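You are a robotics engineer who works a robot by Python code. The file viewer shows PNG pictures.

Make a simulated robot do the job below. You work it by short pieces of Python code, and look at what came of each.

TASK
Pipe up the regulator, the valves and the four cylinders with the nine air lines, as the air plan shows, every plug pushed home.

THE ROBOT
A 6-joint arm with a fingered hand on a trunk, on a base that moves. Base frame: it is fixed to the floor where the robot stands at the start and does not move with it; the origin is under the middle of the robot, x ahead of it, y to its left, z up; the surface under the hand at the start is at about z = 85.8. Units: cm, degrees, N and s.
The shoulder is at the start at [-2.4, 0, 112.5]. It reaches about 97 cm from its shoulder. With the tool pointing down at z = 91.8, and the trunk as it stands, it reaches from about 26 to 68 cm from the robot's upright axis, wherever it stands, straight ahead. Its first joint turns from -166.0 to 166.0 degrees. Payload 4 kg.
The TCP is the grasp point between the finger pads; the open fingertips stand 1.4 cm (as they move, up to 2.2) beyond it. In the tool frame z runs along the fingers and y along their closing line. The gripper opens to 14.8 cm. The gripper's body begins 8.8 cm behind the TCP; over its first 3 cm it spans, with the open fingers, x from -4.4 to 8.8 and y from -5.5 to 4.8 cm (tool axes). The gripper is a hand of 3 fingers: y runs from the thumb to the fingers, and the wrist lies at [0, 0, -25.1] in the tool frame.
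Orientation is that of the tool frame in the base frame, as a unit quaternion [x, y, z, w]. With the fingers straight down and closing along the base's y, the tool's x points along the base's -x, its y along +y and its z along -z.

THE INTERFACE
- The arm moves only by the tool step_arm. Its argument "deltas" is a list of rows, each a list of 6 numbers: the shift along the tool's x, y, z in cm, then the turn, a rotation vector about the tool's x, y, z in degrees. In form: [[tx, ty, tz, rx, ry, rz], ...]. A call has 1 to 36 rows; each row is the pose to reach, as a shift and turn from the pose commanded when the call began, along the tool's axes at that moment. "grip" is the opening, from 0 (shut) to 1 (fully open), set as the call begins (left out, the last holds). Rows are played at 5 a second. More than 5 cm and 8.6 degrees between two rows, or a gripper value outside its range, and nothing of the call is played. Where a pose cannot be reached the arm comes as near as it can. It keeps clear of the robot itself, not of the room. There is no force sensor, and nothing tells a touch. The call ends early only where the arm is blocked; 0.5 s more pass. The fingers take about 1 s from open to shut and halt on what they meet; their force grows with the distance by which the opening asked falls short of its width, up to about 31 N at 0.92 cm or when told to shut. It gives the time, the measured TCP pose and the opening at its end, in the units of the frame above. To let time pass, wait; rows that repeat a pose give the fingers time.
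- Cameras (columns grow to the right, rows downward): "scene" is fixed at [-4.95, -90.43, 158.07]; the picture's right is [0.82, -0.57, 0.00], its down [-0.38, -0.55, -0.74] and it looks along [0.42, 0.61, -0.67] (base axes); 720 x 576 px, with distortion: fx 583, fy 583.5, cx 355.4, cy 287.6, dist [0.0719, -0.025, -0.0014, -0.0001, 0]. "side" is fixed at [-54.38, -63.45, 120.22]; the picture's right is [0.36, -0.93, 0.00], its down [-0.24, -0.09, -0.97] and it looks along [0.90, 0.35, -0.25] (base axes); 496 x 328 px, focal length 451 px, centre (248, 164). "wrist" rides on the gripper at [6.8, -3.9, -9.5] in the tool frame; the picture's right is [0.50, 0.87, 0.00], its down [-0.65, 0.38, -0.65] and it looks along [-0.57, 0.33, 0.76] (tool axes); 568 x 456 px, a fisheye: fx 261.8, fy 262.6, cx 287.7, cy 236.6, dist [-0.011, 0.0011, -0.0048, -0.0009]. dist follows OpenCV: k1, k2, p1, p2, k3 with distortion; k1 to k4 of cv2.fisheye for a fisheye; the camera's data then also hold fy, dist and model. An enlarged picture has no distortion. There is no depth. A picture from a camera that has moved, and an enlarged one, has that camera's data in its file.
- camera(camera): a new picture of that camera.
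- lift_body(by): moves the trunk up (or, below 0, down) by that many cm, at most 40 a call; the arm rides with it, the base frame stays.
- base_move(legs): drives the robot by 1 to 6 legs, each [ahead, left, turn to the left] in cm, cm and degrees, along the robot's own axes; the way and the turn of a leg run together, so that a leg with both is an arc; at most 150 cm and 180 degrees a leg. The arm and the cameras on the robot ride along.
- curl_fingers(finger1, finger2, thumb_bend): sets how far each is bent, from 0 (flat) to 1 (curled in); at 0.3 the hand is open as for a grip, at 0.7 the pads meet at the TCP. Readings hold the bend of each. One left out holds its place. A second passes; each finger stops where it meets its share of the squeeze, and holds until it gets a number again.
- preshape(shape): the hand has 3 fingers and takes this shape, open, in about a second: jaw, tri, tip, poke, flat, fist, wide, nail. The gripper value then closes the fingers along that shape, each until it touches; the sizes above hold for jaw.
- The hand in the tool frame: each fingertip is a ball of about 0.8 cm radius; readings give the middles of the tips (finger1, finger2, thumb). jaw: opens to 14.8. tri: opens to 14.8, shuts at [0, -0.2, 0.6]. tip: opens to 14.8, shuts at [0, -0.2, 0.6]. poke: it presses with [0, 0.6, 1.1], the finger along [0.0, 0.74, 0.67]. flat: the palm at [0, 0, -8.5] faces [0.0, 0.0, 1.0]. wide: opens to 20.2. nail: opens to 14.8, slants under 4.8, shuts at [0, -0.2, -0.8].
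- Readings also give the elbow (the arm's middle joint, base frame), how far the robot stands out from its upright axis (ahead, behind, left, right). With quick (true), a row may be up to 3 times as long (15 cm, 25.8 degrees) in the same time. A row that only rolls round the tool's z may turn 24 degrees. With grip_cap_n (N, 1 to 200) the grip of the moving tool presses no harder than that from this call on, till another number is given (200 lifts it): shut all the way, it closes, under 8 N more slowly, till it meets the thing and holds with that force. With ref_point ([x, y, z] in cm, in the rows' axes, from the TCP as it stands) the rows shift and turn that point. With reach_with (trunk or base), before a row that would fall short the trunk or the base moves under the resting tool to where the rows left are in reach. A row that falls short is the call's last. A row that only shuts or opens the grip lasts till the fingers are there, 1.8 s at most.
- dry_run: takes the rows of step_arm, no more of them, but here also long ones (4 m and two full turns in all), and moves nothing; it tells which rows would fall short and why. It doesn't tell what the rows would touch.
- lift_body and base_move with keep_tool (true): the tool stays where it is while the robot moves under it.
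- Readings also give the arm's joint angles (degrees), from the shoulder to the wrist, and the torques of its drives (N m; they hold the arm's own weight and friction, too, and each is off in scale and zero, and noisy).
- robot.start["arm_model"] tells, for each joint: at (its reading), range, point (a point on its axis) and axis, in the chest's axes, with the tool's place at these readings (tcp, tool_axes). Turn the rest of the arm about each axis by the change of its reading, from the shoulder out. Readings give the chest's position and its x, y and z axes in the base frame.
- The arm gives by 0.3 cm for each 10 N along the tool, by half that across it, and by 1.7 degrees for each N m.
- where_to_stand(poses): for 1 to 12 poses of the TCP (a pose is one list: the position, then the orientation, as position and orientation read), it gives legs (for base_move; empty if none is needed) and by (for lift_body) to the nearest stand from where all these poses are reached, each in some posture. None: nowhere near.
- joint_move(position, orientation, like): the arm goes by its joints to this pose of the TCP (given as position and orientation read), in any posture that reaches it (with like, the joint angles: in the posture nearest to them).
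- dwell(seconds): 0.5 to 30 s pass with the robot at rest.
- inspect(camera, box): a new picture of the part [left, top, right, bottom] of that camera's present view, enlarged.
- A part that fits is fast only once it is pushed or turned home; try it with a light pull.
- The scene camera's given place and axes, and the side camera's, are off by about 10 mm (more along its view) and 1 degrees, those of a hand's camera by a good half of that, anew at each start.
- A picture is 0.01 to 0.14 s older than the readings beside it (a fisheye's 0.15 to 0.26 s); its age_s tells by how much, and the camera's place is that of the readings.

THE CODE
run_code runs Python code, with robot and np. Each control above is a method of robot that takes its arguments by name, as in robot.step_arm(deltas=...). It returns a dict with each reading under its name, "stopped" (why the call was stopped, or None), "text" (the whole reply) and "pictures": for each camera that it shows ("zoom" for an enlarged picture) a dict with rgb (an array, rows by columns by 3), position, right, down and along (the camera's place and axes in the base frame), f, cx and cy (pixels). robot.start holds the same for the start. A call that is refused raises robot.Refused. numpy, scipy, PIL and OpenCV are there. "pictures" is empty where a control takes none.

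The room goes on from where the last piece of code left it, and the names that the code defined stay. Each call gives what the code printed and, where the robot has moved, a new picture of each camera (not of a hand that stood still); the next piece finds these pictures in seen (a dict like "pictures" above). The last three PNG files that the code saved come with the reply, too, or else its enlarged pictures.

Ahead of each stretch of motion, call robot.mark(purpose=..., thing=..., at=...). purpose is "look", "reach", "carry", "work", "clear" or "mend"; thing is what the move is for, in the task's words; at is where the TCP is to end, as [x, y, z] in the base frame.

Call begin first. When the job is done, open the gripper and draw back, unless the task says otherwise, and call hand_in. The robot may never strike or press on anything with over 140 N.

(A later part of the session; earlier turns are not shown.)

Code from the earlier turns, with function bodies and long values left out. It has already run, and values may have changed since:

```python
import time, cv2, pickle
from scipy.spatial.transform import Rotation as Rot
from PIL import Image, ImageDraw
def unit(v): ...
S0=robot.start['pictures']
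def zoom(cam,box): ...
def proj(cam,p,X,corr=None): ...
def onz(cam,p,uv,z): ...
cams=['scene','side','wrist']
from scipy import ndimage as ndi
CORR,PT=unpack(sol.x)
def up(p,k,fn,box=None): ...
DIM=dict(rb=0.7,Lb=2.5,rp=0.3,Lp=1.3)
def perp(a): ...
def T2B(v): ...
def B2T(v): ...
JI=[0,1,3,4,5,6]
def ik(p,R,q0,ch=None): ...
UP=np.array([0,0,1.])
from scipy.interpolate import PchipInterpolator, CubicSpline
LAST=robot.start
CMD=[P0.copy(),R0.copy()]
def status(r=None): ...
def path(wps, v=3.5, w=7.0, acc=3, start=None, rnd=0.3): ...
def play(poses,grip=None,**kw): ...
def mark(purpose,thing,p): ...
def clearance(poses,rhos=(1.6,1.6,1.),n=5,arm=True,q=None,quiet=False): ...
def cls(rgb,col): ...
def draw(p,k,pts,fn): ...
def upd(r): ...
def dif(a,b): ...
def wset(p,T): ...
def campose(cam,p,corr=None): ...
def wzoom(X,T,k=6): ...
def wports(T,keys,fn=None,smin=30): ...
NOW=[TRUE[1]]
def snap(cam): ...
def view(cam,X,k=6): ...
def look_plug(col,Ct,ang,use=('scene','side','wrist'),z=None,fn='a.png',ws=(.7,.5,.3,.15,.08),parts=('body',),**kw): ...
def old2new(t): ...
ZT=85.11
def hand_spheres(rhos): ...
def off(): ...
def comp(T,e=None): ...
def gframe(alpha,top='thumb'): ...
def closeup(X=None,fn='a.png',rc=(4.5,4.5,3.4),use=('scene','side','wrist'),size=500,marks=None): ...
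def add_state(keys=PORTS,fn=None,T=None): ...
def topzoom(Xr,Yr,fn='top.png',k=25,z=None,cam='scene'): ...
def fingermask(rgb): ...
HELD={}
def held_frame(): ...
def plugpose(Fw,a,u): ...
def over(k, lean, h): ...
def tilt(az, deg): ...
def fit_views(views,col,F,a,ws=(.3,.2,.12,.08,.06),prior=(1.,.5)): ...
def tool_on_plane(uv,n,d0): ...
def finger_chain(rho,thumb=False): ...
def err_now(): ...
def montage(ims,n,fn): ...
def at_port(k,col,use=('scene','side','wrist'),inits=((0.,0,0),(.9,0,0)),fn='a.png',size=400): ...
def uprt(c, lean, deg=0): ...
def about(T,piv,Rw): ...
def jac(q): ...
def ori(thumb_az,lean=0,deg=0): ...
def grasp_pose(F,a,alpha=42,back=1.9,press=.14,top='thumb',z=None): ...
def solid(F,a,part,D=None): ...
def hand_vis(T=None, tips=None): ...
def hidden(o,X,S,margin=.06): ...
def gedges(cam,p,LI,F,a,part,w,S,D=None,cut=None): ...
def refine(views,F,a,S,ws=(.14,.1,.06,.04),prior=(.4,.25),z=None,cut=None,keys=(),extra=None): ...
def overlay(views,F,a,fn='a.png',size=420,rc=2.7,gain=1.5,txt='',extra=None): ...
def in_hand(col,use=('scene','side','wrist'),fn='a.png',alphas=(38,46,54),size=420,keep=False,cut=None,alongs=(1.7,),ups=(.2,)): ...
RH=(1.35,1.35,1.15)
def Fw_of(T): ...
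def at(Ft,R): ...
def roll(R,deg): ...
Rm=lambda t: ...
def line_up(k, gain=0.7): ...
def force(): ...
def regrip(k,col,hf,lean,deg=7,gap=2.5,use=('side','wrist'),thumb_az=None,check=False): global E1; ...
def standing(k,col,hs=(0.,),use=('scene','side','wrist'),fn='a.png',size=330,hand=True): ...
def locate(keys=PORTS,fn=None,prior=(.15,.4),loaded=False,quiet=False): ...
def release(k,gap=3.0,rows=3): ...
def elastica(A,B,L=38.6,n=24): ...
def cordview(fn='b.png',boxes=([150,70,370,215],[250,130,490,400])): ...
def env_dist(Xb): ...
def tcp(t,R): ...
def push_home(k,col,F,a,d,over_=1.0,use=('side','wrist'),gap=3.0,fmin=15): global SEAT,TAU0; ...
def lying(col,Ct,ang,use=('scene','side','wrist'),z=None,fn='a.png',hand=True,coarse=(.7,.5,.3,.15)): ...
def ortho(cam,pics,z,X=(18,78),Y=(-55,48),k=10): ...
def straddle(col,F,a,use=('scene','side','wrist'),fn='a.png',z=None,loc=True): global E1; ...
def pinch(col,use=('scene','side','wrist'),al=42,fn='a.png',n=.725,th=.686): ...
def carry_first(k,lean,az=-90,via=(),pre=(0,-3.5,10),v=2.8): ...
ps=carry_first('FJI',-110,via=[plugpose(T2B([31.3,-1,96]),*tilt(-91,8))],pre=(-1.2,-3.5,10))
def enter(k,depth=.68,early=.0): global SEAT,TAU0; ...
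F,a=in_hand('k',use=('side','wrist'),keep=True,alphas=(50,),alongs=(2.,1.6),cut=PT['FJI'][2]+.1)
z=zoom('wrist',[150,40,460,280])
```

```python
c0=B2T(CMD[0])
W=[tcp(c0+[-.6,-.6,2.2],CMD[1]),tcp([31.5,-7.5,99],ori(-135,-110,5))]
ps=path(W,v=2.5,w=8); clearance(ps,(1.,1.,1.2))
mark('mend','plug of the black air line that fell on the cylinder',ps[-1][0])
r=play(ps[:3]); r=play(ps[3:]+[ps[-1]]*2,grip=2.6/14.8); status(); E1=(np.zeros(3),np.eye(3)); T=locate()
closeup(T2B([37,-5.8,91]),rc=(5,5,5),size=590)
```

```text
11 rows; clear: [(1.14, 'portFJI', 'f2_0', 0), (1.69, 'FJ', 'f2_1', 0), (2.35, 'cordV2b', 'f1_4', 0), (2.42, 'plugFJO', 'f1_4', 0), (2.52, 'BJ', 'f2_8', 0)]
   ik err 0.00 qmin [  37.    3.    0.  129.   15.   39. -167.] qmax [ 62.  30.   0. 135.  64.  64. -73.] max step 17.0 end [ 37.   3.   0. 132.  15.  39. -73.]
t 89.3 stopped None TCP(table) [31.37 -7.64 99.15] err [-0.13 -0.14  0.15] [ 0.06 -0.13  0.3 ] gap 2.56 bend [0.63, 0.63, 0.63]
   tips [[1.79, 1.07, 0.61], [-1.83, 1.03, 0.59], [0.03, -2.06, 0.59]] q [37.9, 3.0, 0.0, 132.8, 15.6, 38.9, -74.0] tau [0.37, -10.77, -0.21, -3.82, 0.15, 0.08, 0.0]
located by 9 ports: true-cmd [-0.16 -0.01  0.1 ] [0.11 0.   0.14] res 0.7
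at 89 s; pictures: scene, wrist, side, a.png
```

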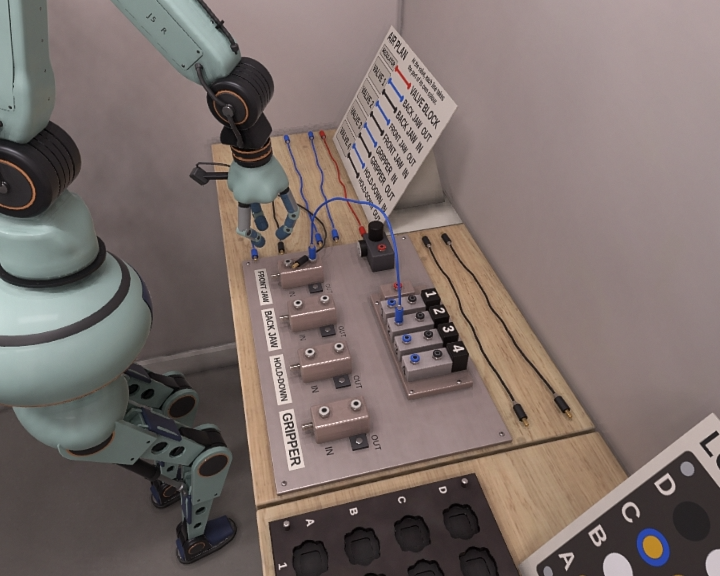

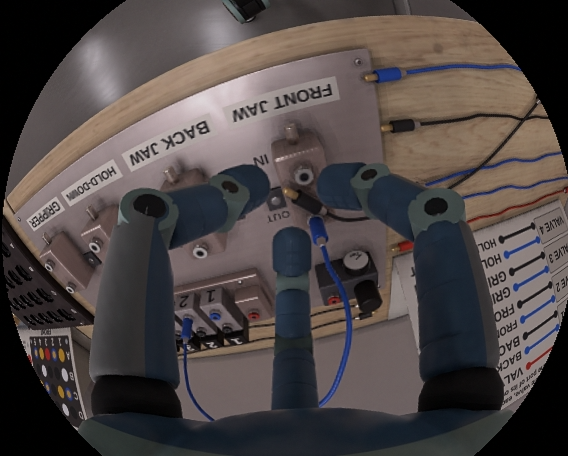

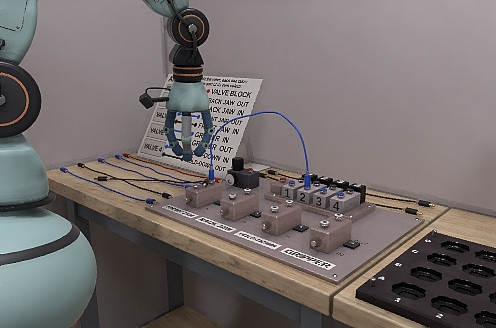

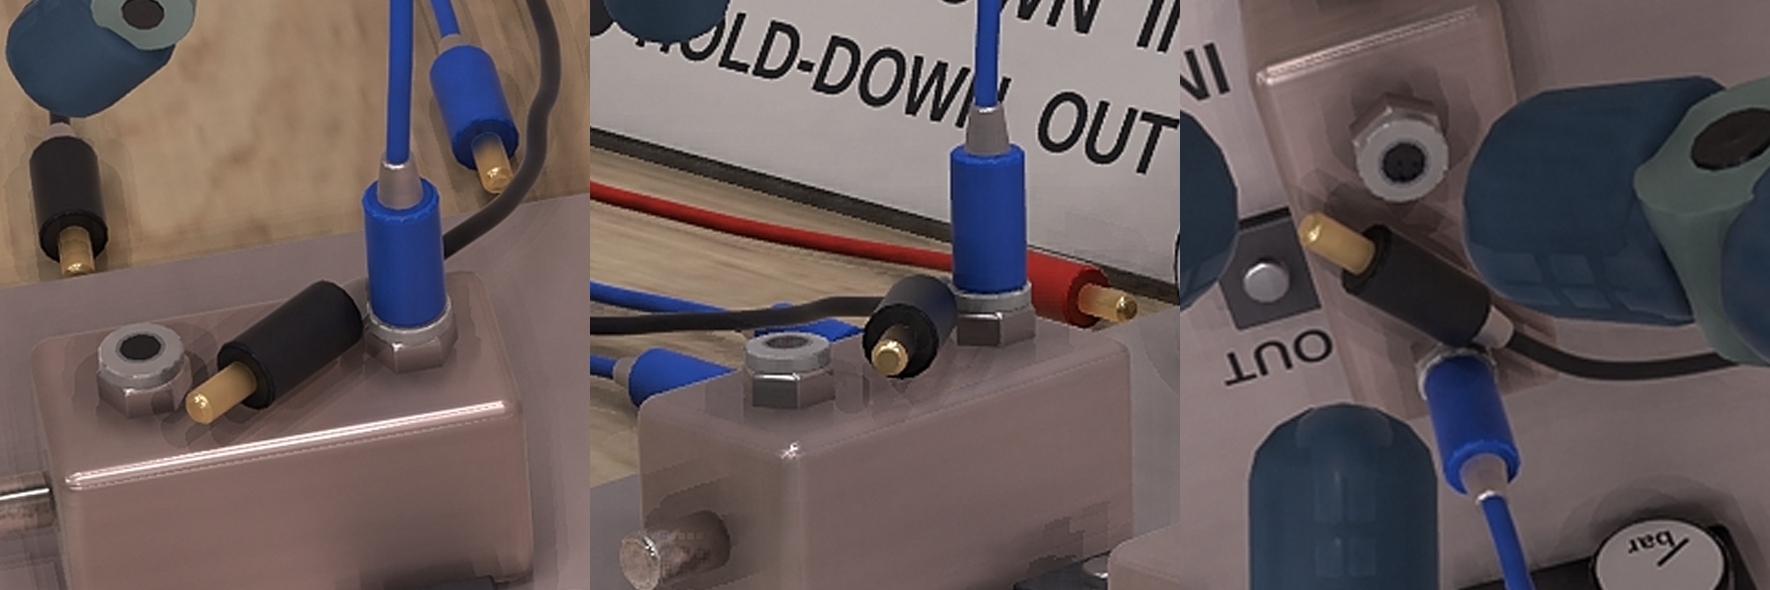

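```python
FA,aA=lying('k',(36.6,-6.3),-130,z=PT['FJI'][2]-.85+.63,coarse=(1.,.7,.5,.3,.15))
vs=[(c,view(c,FA-aA*1.2,5)) for c in cams]; FA,aA,inf=refine(vs,FA,aA,hand_vis(),ws=(.2,.12,.06)); print(B2T(FA),B2T(aA),inf['score']); overlay(vs,FA,aA,size=300,rc=3.4)
def trace(col,X0,d0,views,n=14,step=1.,S=None):
    DT=[]
    for cam,p in views:
        m=cls(p['rgb'],col)>.5; ins=ndi.distance_transform_edt(m); DT.append(ndi.distance_transform_edt(~m)-np.minimum(ins,6))
    P=[np.array(X0)]; d=unit(d0); g=np.linspace(-.45,.45,19); A,B=[x.ravel() for x in np.meshgrid(g,g)]
    for i in range(n):
        e1,e2=perp(d); D=unit(d+np.outer(A,e1)+np.outer(B,e2)); c=(A**2+B**2)*.35
        for f in(1.,2.):
            X=P[-1]+D*step*f
            for (cam,p),dt in zip(views,DT):
                uv=proj(cam,p,X); o,Rc=campose(cam,p); sc=p['f']/((P[-1]-o)@Rc)[2]
                v=np.minimum(ndi.map_coordinates(dt,[uv[:,1],uv[:,0]],order=1,mode='constant',cval=99)/sc,.3); c=c+v/f**2
        d=D[np.argmin(c)]; P.append(P[-1]+d*step)
    return np.array(P)
vs=[('scene',zoom('scene',[270,205,350,285])),('side',zoom('side',[150,150,240,205])),('wrist',wset(zoom('wrist',[280,130,470,280]),NOW[0]))]
CA=trace('k',FA-aA*3.2,-aA,vs,n=10); print(B2T(CA).round(1).tolist())
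ims=[]
for cam,p in vs:
    im=p['rgb'].copy()
    for q in proj(cam,p,CA): cv2.circle(im,(int(q[0]),int(q[1])),2,(0,255,0),-1)
    ims.append(im)
montage(ims,3,'b.png')
FB,aB=lying('k',B2T(onz('side',S0['side'],(102.5,177),ZT+.63)),125,use=('side',),fn='c.png',coarse=(1.5,1.,.7,.5,.3))
```

```text
front [35.81 -7.46 90.76] dir -140.8 [61, 25, 7, 70, 0, 0, 57, 30, 8] score 185
[35.806 -7.463 90.774] [-0.774 -0.631  0.046] 189.00805345622024
[[38.3, -5.4, 90.6], [39.0, -4.8, 90.5], [39.7, -4.1, 90.3], [40.3, -3.4, 90.0], [40.8, -2.6, 89.6], [41.4, -1.8, 89.2], [41.8, -1.0, 88.9], [42.3, -0.3, 88.4], [43.0, 0.0, 87.8], [43.7, 0.6, 87.3], [44.3, 1.3, 87.0]]
front [29.14 25.86 85.74] dir -124.3 [29, 0, 0] score 14
at 89 s; pictures: a.png, b.png, c.png
```

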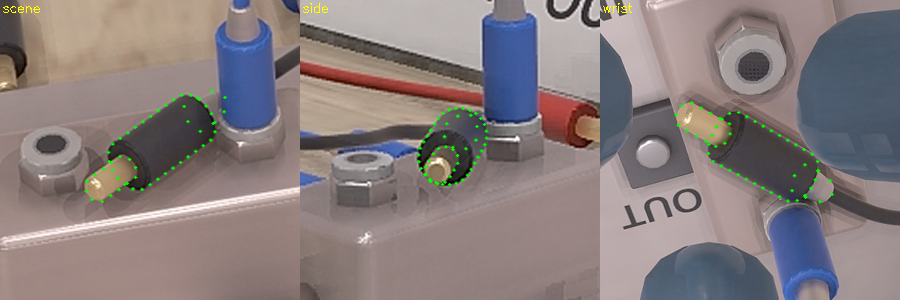

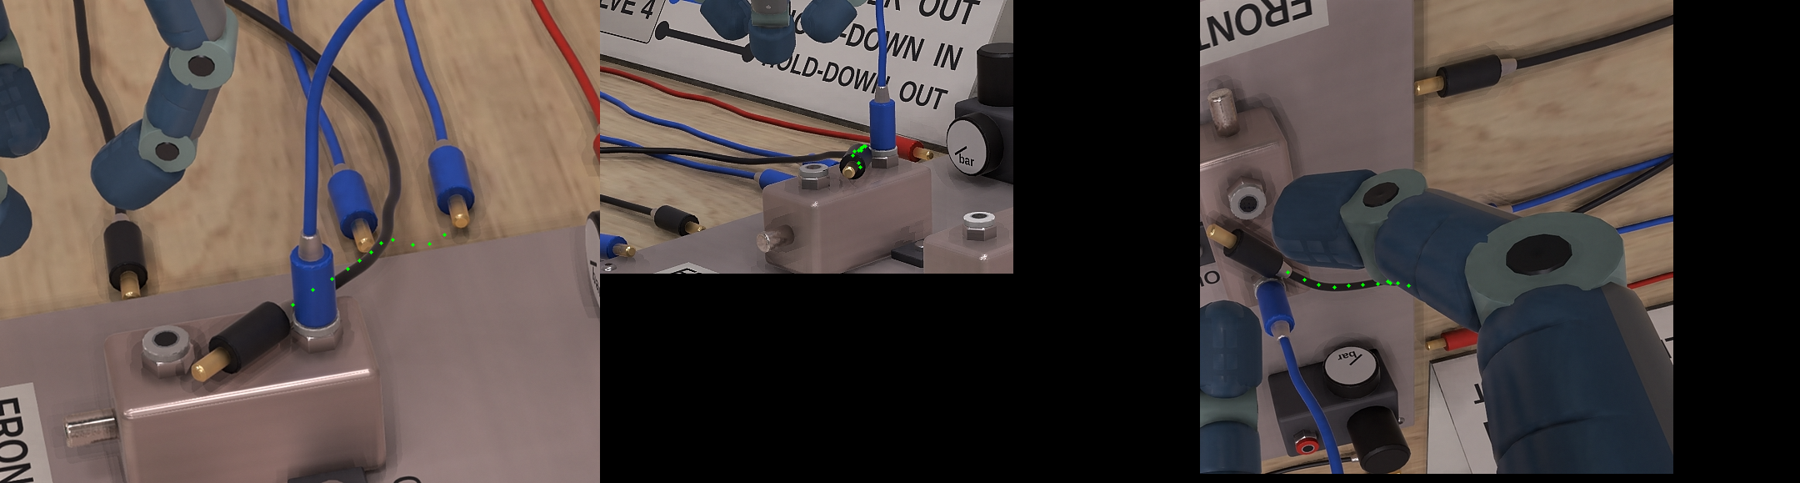

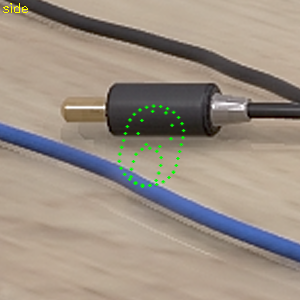

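```python
import inspect as _ins
status()
```

```text
least_squares (fun, x0, jac='2-point', bounds=(-inf, inf), method='trf', ftol=1e-08, xtol=1e-08, gtol=1e-08, x_scale=None, loss='linear', f_scale=1.0, diff_step=None, tr_solver=None, tr_options=None, jac_sparsity=None, max_nfev=None, verbose=0, args=(), kwargs=None, callback=None, workers=None)
unit (v)
camR (p)
pix2c (p, uv)
c2pix (p, X)
ray0 (p, uv)
proj0 (p, X)
tri (rays)
zoom (cam, box)
pose_of (r)
add (cam, pic, d, s=1.0)
campose (cam, p, corr=None)
proj (cam, p, X, corr=None)
ray (cam, p, uv)
onz (cam, p, uv, z)
unpack (x)
res (x)
meta (p)
zoom_at (cam, base, X, k=6)
hole (cam, p, X, rad=0.3)
crop (p, c, r=30, k=3, marks=(), txt=None)
montage (ims, n, fn)
blobc (p, c, th=88, up=4, R=45)
hole2 (cam, p, X, c=None)
up (p, k, fn, box=None)
sig (x)
cls (rgb, col)
perp (a)
solid (F, a, part, D=None)
hull (cam, p, X)
contour (h, n)
edges (cam, p, pm, F, a, part, w, D=None, occ=None)
fit_plug (views, col, F, a, parts=('body',), z=None, dims=False, ws=(0.5, 0.3, 0.15, 0.08, 0.06), prior=(2.0, 1.0), occ=None, verbose=False)
show_plug (cam, p, F, a, info=None, size=240, rcm=2.6, txt=None)
_edges0 (cam, p, pm, F, a, part, w, D=None, occ=None)
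T2B (v)
B2T (v)
ortho (cam, pics, z, X=(18, 78), Y=(-55, 48), k=10)
scene_tiles ()
topview (fn='top.png', z=86.3)
tr (d)
vplane (c, u1)
chest_of (r)
fk (q, ch, pts=False)
ik (p, R, q0, ch=None)
on_toolplane (cam, p, uv, n, d0)
gframe (alpha, top='thumb')
toolpose (pinch, a, u, alpha=40, top='thumb')
hdir (deg)
best_ik (p, R, ch=None)
upd (r)
meas ()
status (r=None)
rows_of (poses)
path (wps, v=3.5, w=7.0, acc=3, start=None, rnd=0.3)
play (poses, grip=None, **kw)
mark (purpose, thing, p)
finger_pts (rho)
hand_spheres (rhos)
env_dist (Xb)
clearance (poses, rhos=(1.6, 1.6, 1.0), n=5, arm=True, q=None, quiet=False)
snap (cam)
look_plug (col, Ct, ang, use=('scene', 'side', 'wrist'), z=None, fn='a.png', ws=(0.7, 0.5, 0.3, 0.15, 0.08), parts=('body',), **kw)
_cls0 (rgb, col)
_upd0 (r)
addo (cam, st, pic, d, k=1, s=1.0)
run_ba (verbose=True)
capX (st, k)
wproj (st, p, X)
draw (p, k, pts, fn)
dif (a, b)
wset (p, T)
_campose0 (cam, p, corr=None)
wzoom (X, T, k=6)
wports (T, keys, fn=None, smin=30)
view (cam, X, k=6)
old2new (t)
finger_chain (rho, thumb=False)
off ()
comp (T, e=None)
closeup (X=None, fn='a.png', rc=(4.5, 4.5, 3.4), use=('scene', 'side', 'wrist'), size=500, marks=None)
add_state (keys=['FJI', 'FJO', 'BJI', 'BJO', 'HDI', 'HDO', 'GRI', 'GRO', 'V1b', 'V1k', 'V2b', 'V2k', 'V3b', 'V3k', 'V4b', 'V4k', 'VB', 'REG'], fn=None, T=None)
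topzoom (Xr, Yr, fn='top.png', k=25, z=None, cam='scene')
locate (keys=['FJI', 'FJO', 'BJI', 'BJO', 'HDI', 'HDO', 'GRI', 'GRO', 'V1b', 'V1k', 'V2b', 'V2k', 'V3b', 'V3k', 'V4b', 'V4k', 'VB', 'REG'], fn=None, prior=(0.15, 0.4), loaded=False, quiet=False)
fingermask (rgb)
in_hand (col, use=('scene', 'side', 'wrist'), fn='a.png', alphas=(38, 46, 54), size=420, keep=False, cut=None, alongs=(1.7,), ups=(0.2,))
held_frame ()
plugpose (Fw, a, u)
over (k, lean, h)
tilt (az, deg)
fit_views (views, col, F, a, ws=(0.3, 0.2, 0.12, 0.08, 0.06), prior=(1.0, 0.5))
tool_on_plane (uv, n, d0)
_fc0 (rho, thumb=False)
err_now ()
at_port (k, col, use=('scene', 'side', 'wrist'), inits=((0.0, 0, 0), (0.9, 0, 0)), fn='a.png', size=400)
uprt (c, lean, deg=0)
about (T, piv, Rw)
jac (q)
ori (thumb_az, lean=0, deg=0)
grasp_pose (F, a, alpha=42, back=1.9, press=0.14, top='thumb', z=None)
straddle (col, F, a, use=('scene', 'side', 'wrist'), fn='a.png', z=None, loc=True)
_solid0 (F, a, part, D=None)
hand_vis (T=None, tips=None)
hidden (o, X, S, margin=0.06)
gedges (cam, p, LI, F, a, part, w, S, D=None, cut=None)
refine (views, F, a, S, ws=(0.14, 0.1, 0.06, 0.04), prior=(0.4, 0.25), z=None, cut=None, keys=(), extra=None)
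overlay (views, F, a, fn='a.png', size=420, rc=2.7, gain=1.5, txt='', extra=None)
_fc1 (rho, thumb=False)
Fw_of (T)
at (Ft, R)
roll (R, deg)
Rm (t)
line_up (k, gain=0.7)
enter (k, depth=0.68, early=0.0)
force ()
regrip (k, col, hf, lean, deg=7, gap=2.5, use=('side', 'wrist'), thumb_az=None, check=False)
standing (k, col, hs=(0.0,), use=('scene', 'side', 'wrist'), fn='a.png', size=330, hand=True)
push_home (k, col, F, a, d, over_=1.0, use=('side', 'wrist'), gap=3.0, fmin=15)
release (k, gap=3.0, rows=3)
minimize (fun, x0, args=(), method=None, jac=None, hess=None, hessp=None, bounds=None, constraints=(), tol=None, callback=None, options=None)
elastica (A, B, L=38.6, n=24)
cordview (fn='b.png', boxes=([150, 70, 370, 215], [250, 130, 490, 400]))
_env0 (Xb)
tcp (t, R)
lying (col, Ct, ang, use=('scene', 'side', 'wrist'), z=None, fn='a.png', hand=True, coarse=(0.7, 0.5, 0.3, 0.15))
carry_first (k, lean, az=-90, via=(), pre=(0, -3.5, 10), v=2.8)
trace (col, X0, d0, views, n=14, step=1.0, S=None)
t 89.3 stopped None TCP(table) [31.37 -7.64 99.15] err [-0.13 -0.14  0.15] [ 0.06 -0.13  0.3 ] gap 2.56 bend [0.63, 0.63, 0.63]
   tips [[1.79, 1.07, 0.61], [-1.83, 1.03, 0.59], [0.03, -2.06, 0.59]] q [37.9, 3.0, 0.0, 132.8, 15.6, 38.9, -74.0] tau [0.37, -10.77, -0.21, -3.82, 0.15, 0.08, 0.0]
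at 89 s; pictures: none, as the robot has not moved
```

```python
topzoom((22,73),(-50,52),'top.png',k=14)
closeup(FA-aA*2,fn='a.png',rc=(8,8,6),size=590)
cordview('b.png')
```

```text
at 89 s; pictures: top.png, a.png, b.png
```

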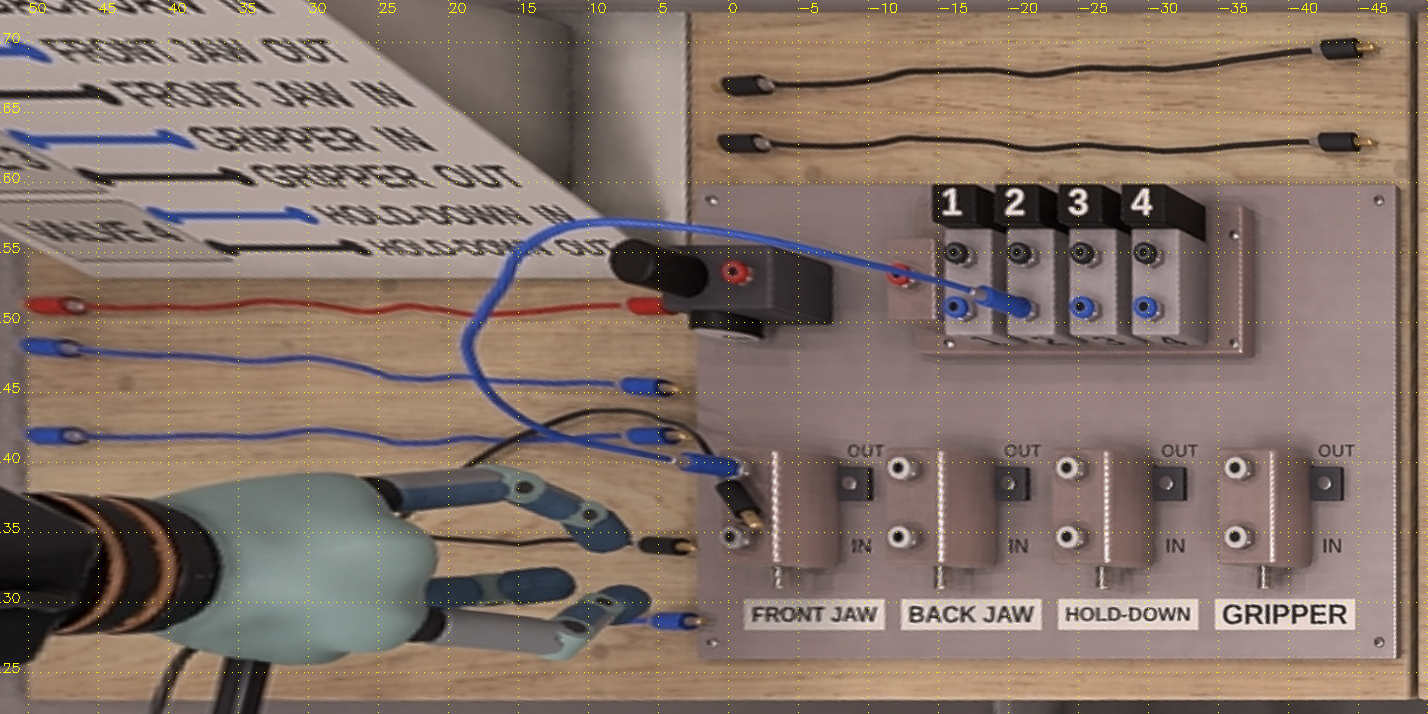

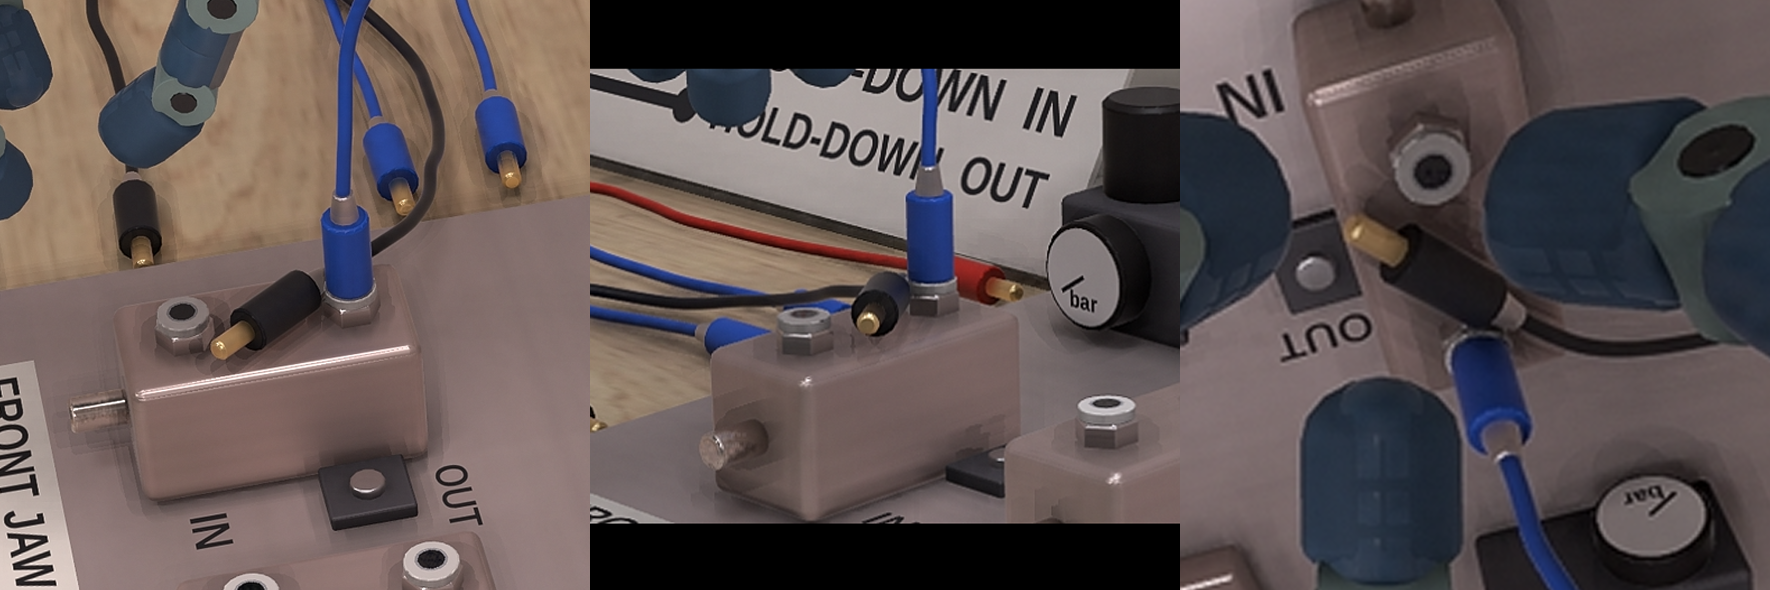

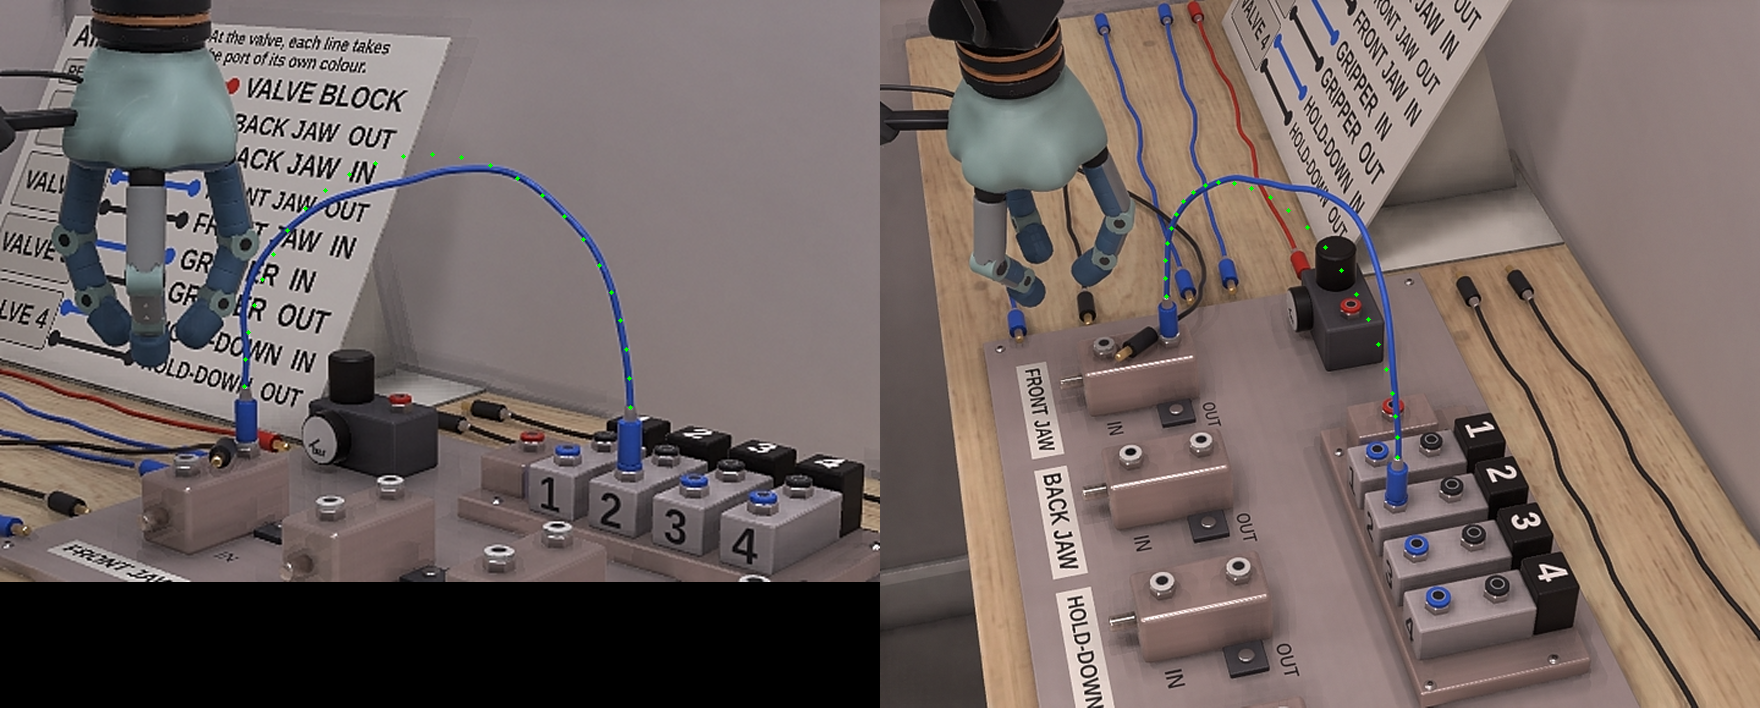

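```python
p=zoom('side',[60,120,260,220]); 
im=cv2.resize(p['rgb'],None,fx=1500/p['rgb'].shape[1],fy=1500/p['rgb'].shape[1],interpolation=cv2.INTER_CUBIC); k=1500/p['rgb'].shape[1]
for x in (25,30,35,40,45):
    for y in (0,10,20,30,40):
        q=proj('side',p,T2B([x,y,ZT+.3]))[0]*k; cv2.circle(im,(int(q[0]),int(q[1])),2,(0,255,0),-1); cv2.putText(im,f'{x},{y}',(int(q[0])+3,int(q[1])),0,.35,(0,255,0),1)
Image.fromarray(im).save('a.png')
up(seen['wrist'],2,'b.png') if 'seen' in globals() and 'wrist' in seen else print('no seen')
```

```text
at 89 s; pictures: a.png, b.png
```

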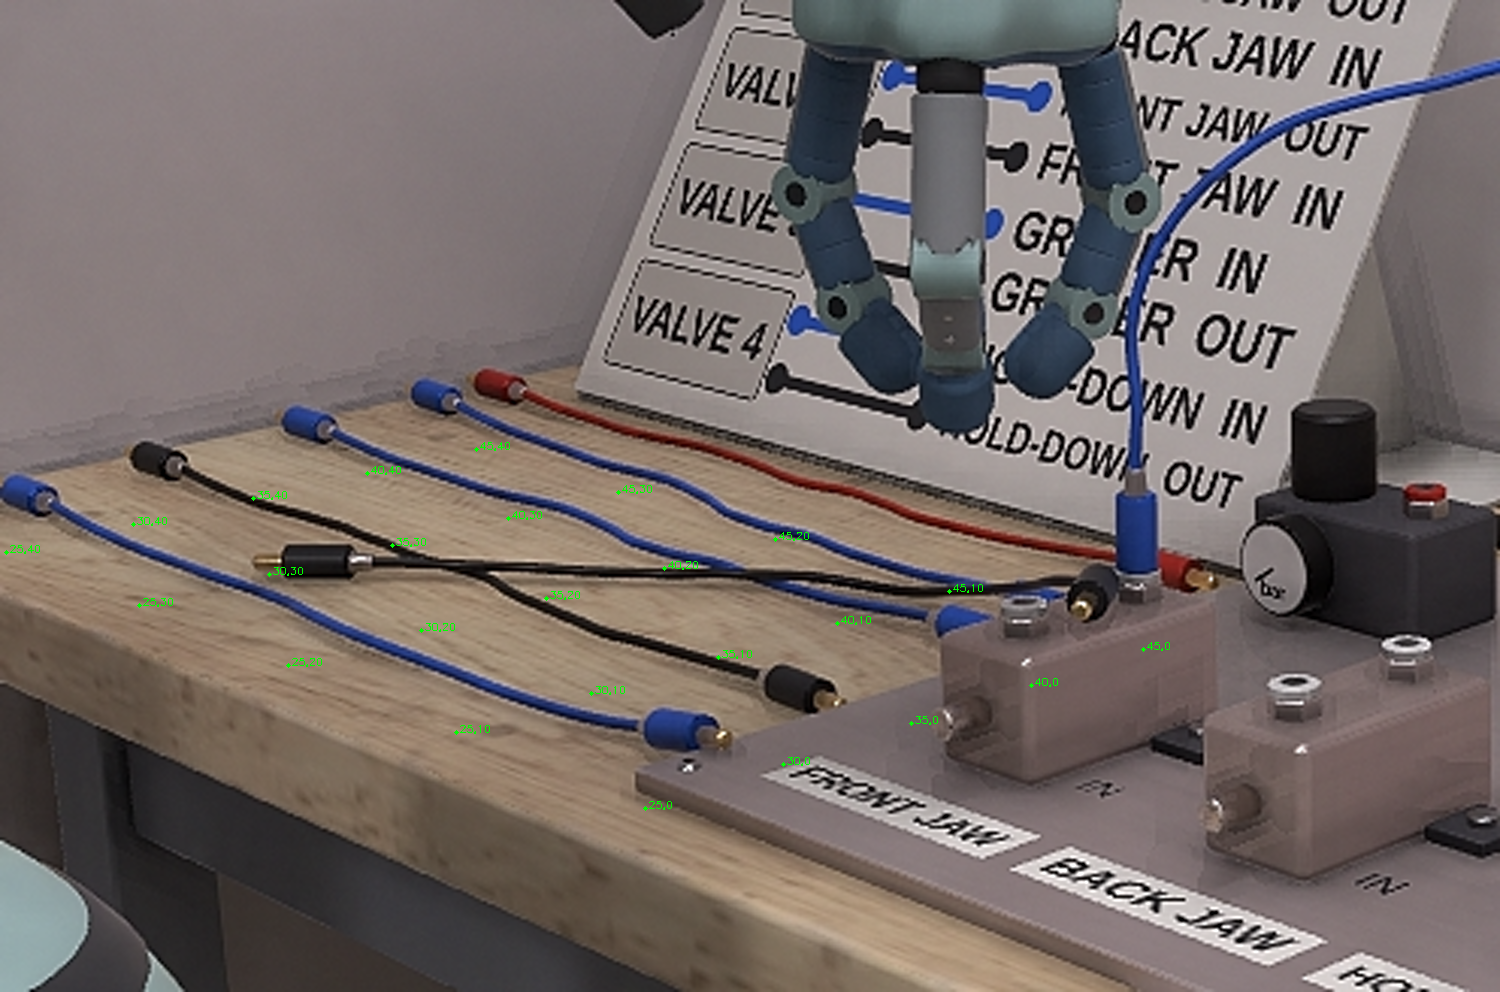

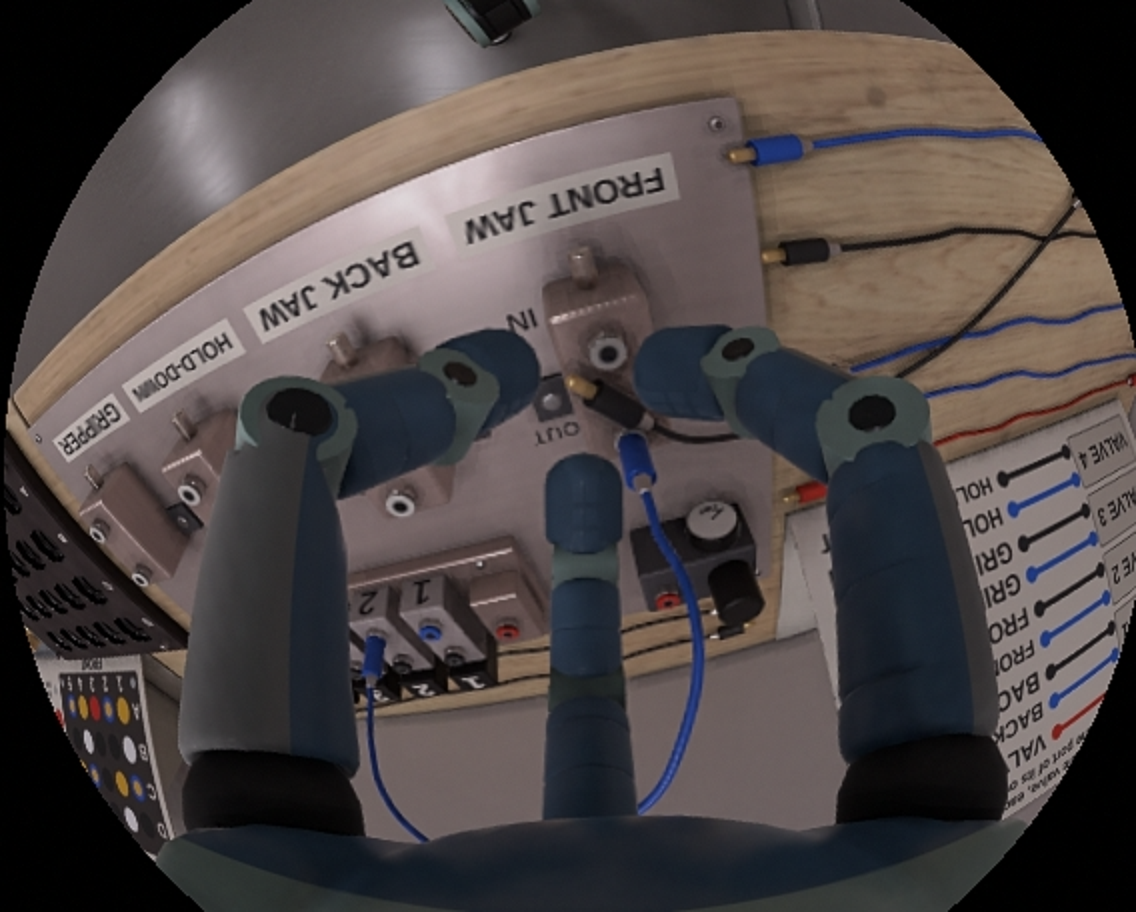

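```python
Xc=T2B([42,1,88.5])
ps=view('scene',Xc,6); pd=view('side',T2B([42,3,88]),6); pw=view('wrist',T2B([41,-2,89.5]),3)
print(ps['rgb'].shape,pd['rgb'].shape,pw['rgb'].shape)
def grid(p,k=1.2,step=50):
    im=cv2.resize(np.clip(255*(p['rgb']/255.)**(1/1.3),0,255).astype(np.uint8),None,fx=k,fy=k,interpolation=cv2.INTER_CUBIC)
    for x in range(0,p['rgb'].shape[1],step): cv2.putText(im,str(x),(int(x*k),10),0,.35,(0,255,0),1); im[::10,int(x*k)]=(0,255,0)
    for y in range(0,p['rgb'].shape[0],step): cv2.putText(im,str(y),(0,int(y*k)),0,.35,(0,255,0),1); im[int(y*k),::10]=(0,255,0)
    return im
Image.fromarray(grid(ps,1.6)).save('a.png'); Image.fromarray(grid(pd,2.4)).save('b.png'); Image.fromarray(grid(pw,1.6)).save('c.png')
```

```text
(579, 720, 3) (328, 496, 3) (568, 568, 3)
at 89 s; pictures: a.png, b.png, c.png
```

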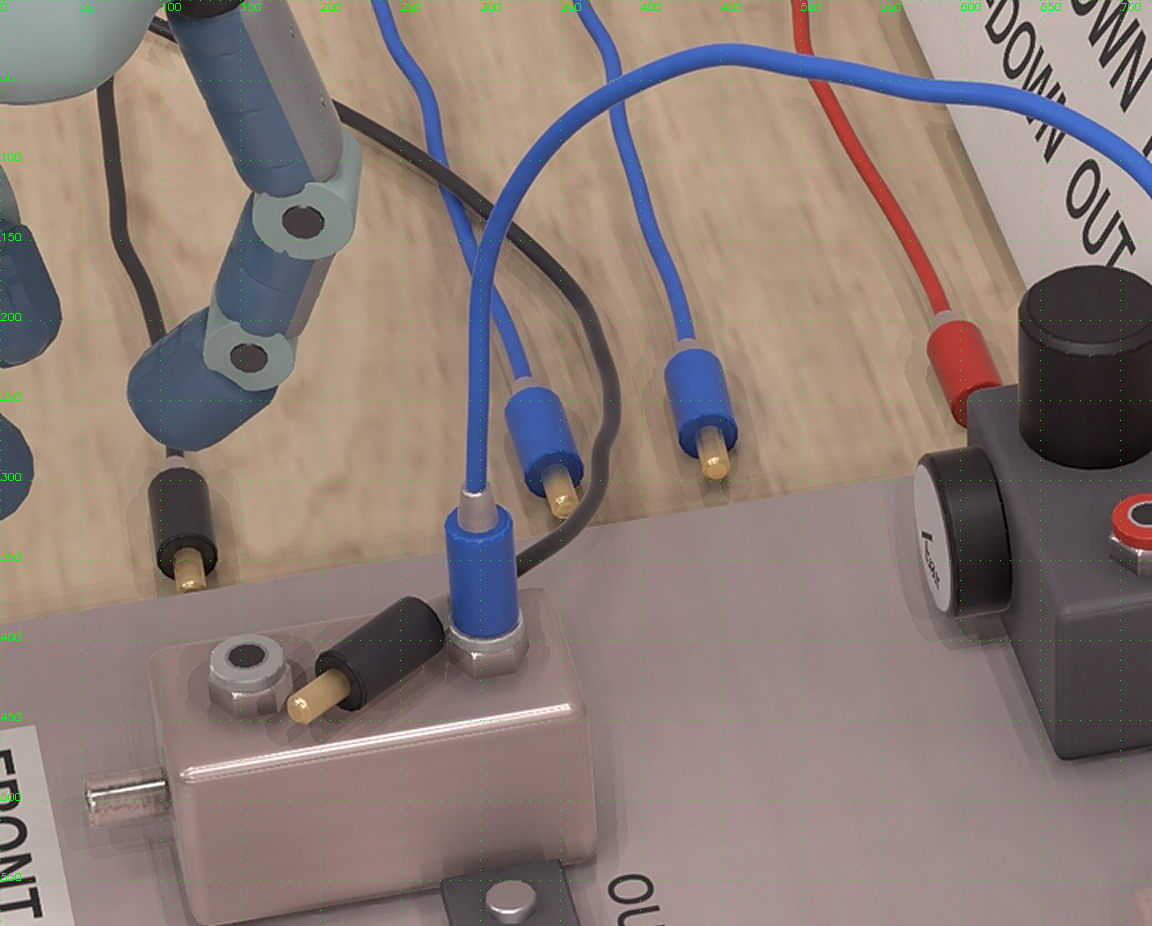

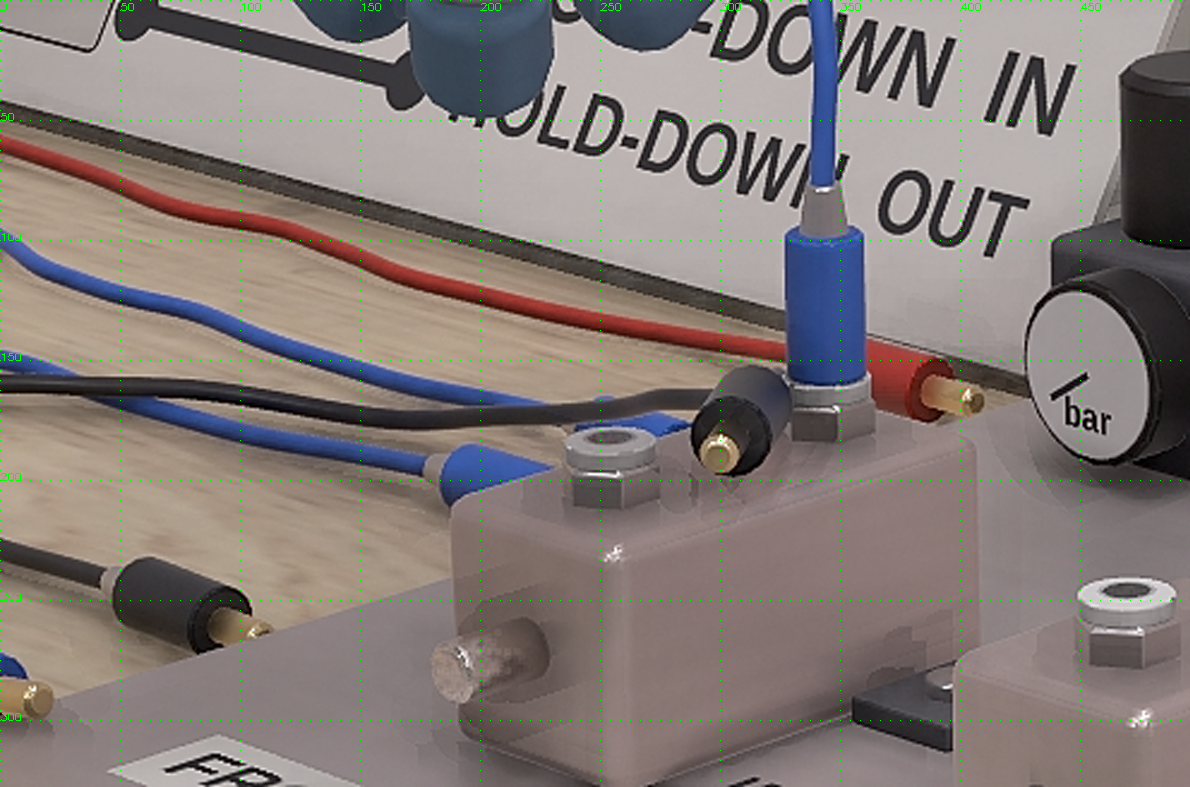

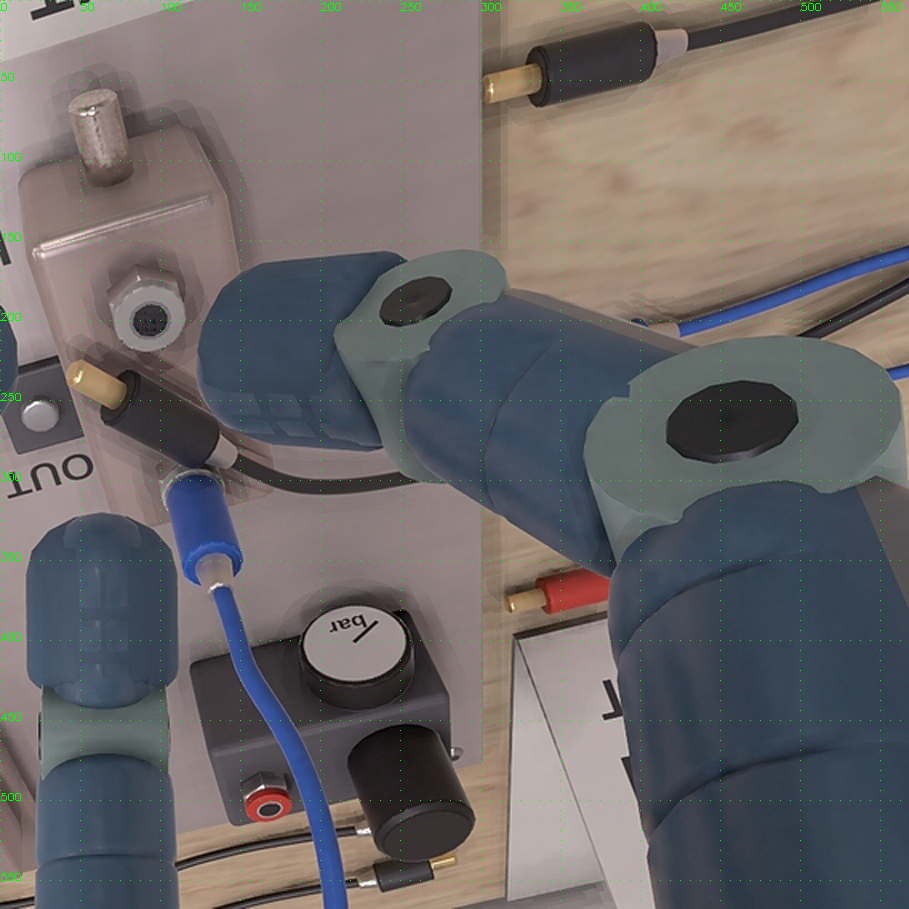

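```python
cs=np.array([(522,565),(550,545),(578,520),(597,490),(602,455),(612,415),(608,375),(592,330),(568,288),(520,243),(470,197),(410,155),(345,116)])/1.6
cd=np.array([(705,400),(660,399),(615,409),(540,412),(460,417),(400,418),(340,413),(280,401),(200,389),(120,384),(0,383)])/2.4
cw=np.array([(236,459),(265,475),(300,485),(340,486),(380,481),(412,475)])/1.6
def dens(c): 
    s=np.r_[0,np.cumsum(np.linalg.norm(np.diff(c,axis=0),axis=1))]; return PchipInterpolator(s,c)(np.linspace(0,s[-1],400))
out=[]
for uv in cs:
    zs=np.linspace(85.3,91.2,200); X=np.array([onz('scene',ps,uv,z) for z in zs]).reshape(-1,3); o=[]
    for cam,p,c in(('side',pd,dens(cd)),('wrist',pw,dens(cw))):
        d=np.linalg.norm(proj(cam,p,X)[:,None]-c[None],axis=2).min(1); j=d.argmin(); o.append((B2T(X[j]).round(2).tolist(),round(d[j],1)))
    print(o); out.append(o)
```

```text
[([40.14, -2.68, 88.98], np.float64(15.4)), ([39.95, -4.07, 90.1], np.float64(0.4))]
[([40.85, -1.84, 88.68], np.float64(14.1)), ([40.66, -3.12, 89.72], np.float64(0.1))]
[([41.6, -0.86, 88.41], np.float64(10.7)), ([41.47, -1.71, 89.09], np.float64(0.2))]
[([42.18, 0.1, 88.32], np.float64(2.9)), ([42.04, -0.75, 89.01], np.float64(8.7))]
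[([42.56, 1.58, 88.03], np.float64(0.2)), ([42.22, -0.53, 89.69], np.float64(25.6))]
[([43.19, 3.84, 87.26], np.float64(0.2)), ([42.52, -0.25, 90.43], np.float64(46.4))]
[([43.5, 5.92, 86.72], np.float64(0.3)), ([42.54, 0.05, 91.2], np.float64(65.2))]
[([43.62, 8.4, 86.1], np.float64(0.3)), ([42.53, 1.6, 91.2], np.float64(93.9))]
[([43.51, 10.68, 85.63], np.float64(0.3)), ([42.33, 3.12, 91.2], np.float64(129.7))]
[([42.79, 12.48, 85.72], np.float64(0.2)), ([41.68, 4.9, 91.2], np.float64(178.8))]
[([42.01, 14.37, 85.8], np.float64(0.3)), ([40.98, 6.76, 91.2], np.float64(237.1))]
[([41.01, 16.49, 85.69], np.float64(0.2)), ([40.04, 8.57, 91.2], np.float64(302.5))]
[([39.77, 17.75, 86.13], np.float64(11.5)), ([38.96, 10.34, 91.2], np.float64(375.6))]
at 89 s; pictures: none, as the robot has not moved
```

```python
def cordgrip(Gt,az,pitch,rho=1.25):
    R=ori(az-90,az+180,pitch); return T2B(Gt)-R@np.array([0,-rho/4,.55]),R
G0=np.array([41.62,-1.35,88.97]); g0=cordgrip(G0,-116,19,rho=1.8)
pre=(g0[0]-g0[1][:,2]*4,g0[1])
W=[(T2B([33.5,-1,98.5]),ori(-165,120,6)),(T2B([39.5,1.2,96.5]),ori(165,70,15)),pre,g0]
ps1=path(W,v=3.2,w=8)
clearance(ps1,(2.1,2.1,2.1),n=6)
Wc=[cordgrip([42.3,-.1,90.0],-115,17),cordgrip([44,3.6,90.8],-106,12),cordgrip([43.9,3.2,89.6],-88,3),cordgrip([43.9,2.8,87.7],-85,-6)]
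ps2=path(Wc,v=1.5,w=6,start=g0); clearance(ps2,(1.3,1.3,1.3),n=6,q=ik(*g0,LAST['joint angles'])[0]);
```

```text
14 rows; clear: [(0.73, 'FJ', 'f1_1', 13), (1.72, 'board', 'f0_0', 13), (2.27, 'reg', 'f0_5', 12), (2.42, 'table', 'f0_0', 13), (2.56, 'portFJO', 'f1_3', 13), (2.67, 'plugFJO', 'f1_4', 13)]
   ik err 0.00 qmin [ 11.   2.   0. 106. -19.  34. -71.] qmax [ 37.  30.   0. 134.  15.  52.  49.] max step 17.0 end [ 13.  30.   0. 108. -19.  47.  49.]
13 rows; clear: [(0.92, 'board', 'f1_0', 12), (0.99, 'FJ', 'f1_2', 0), (1.04, 'reg', 'f1_6', 12), (1.62, 'table', 'f1_0', 12), (2.87, 'portFJO', 'f1_4', 0), (2.88, 'knob', 'f1_9', 12)]
   ik err 0.00 qmin [ 10.  26.   0. 106. -19.  34. -17.] qmax [ 20.  30.   0. 112.  16.  47.  49.] max step 11.0 end [ 20.  29.   0. 112.  16.  34. -17.]
at 89 s; pictures: none, as the robot has not moved
```

```python
mark('mend','black air line, plug fallen on the front jaw cylinder',g0[0])
r=play(ps1+[g0]); status(); E1=(np.zeros(3),np.eye(3)); T=locate(prior=(.2,.4))
CC=T2B(np.array([(39.95,-4.07,90.1),(40.66,-3.12,89.72),(41.47,-1.71,89.09),(42.1,-.2,88.55),(42.56,1.58,88.03),(43.19,3.84,87.26)]))
print(((CC-T[0])@T[1]).round(2))
closeup(T2B(G0),rc=(5,5,4),marks=CC,size=560)
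```

```text
t 92.6 stopped None TCP(table) [42.06 -1.21 89.24] err [-0.04  0.18 -0.25] [0.1  0.02 0.31] gap 2.56 bend [0.63, 0.63, 0.63]
   tips [[1.79, 1.07, 0.61], [-1.83, 1.03, 0.59], [0.03, -2.06, 0.59]] q [13.1, 30.6, 0.0, 108.4, -19.5, 46.0, 48.9] tau [-0.14, -18.68, -0.06, -2.5, -0.15, 0.14, -0.08]
located by 5 ports: true-cmd [-0.1   0.1  -0.09] [ 0.17 -0.11  0.13] res 1.2
[[-3.45 -0.63  0.43]
 [-2.22 -0.41  0.41]
 [-0.48 -0.3   0.49]
 [ 1.24 -0.39  0.47]
 [ 3.11 -0.75  0.38]
 [ 5.54 -1.17  0.37]]
at 93 s; pictures: scene, wrist, side, a.png
```

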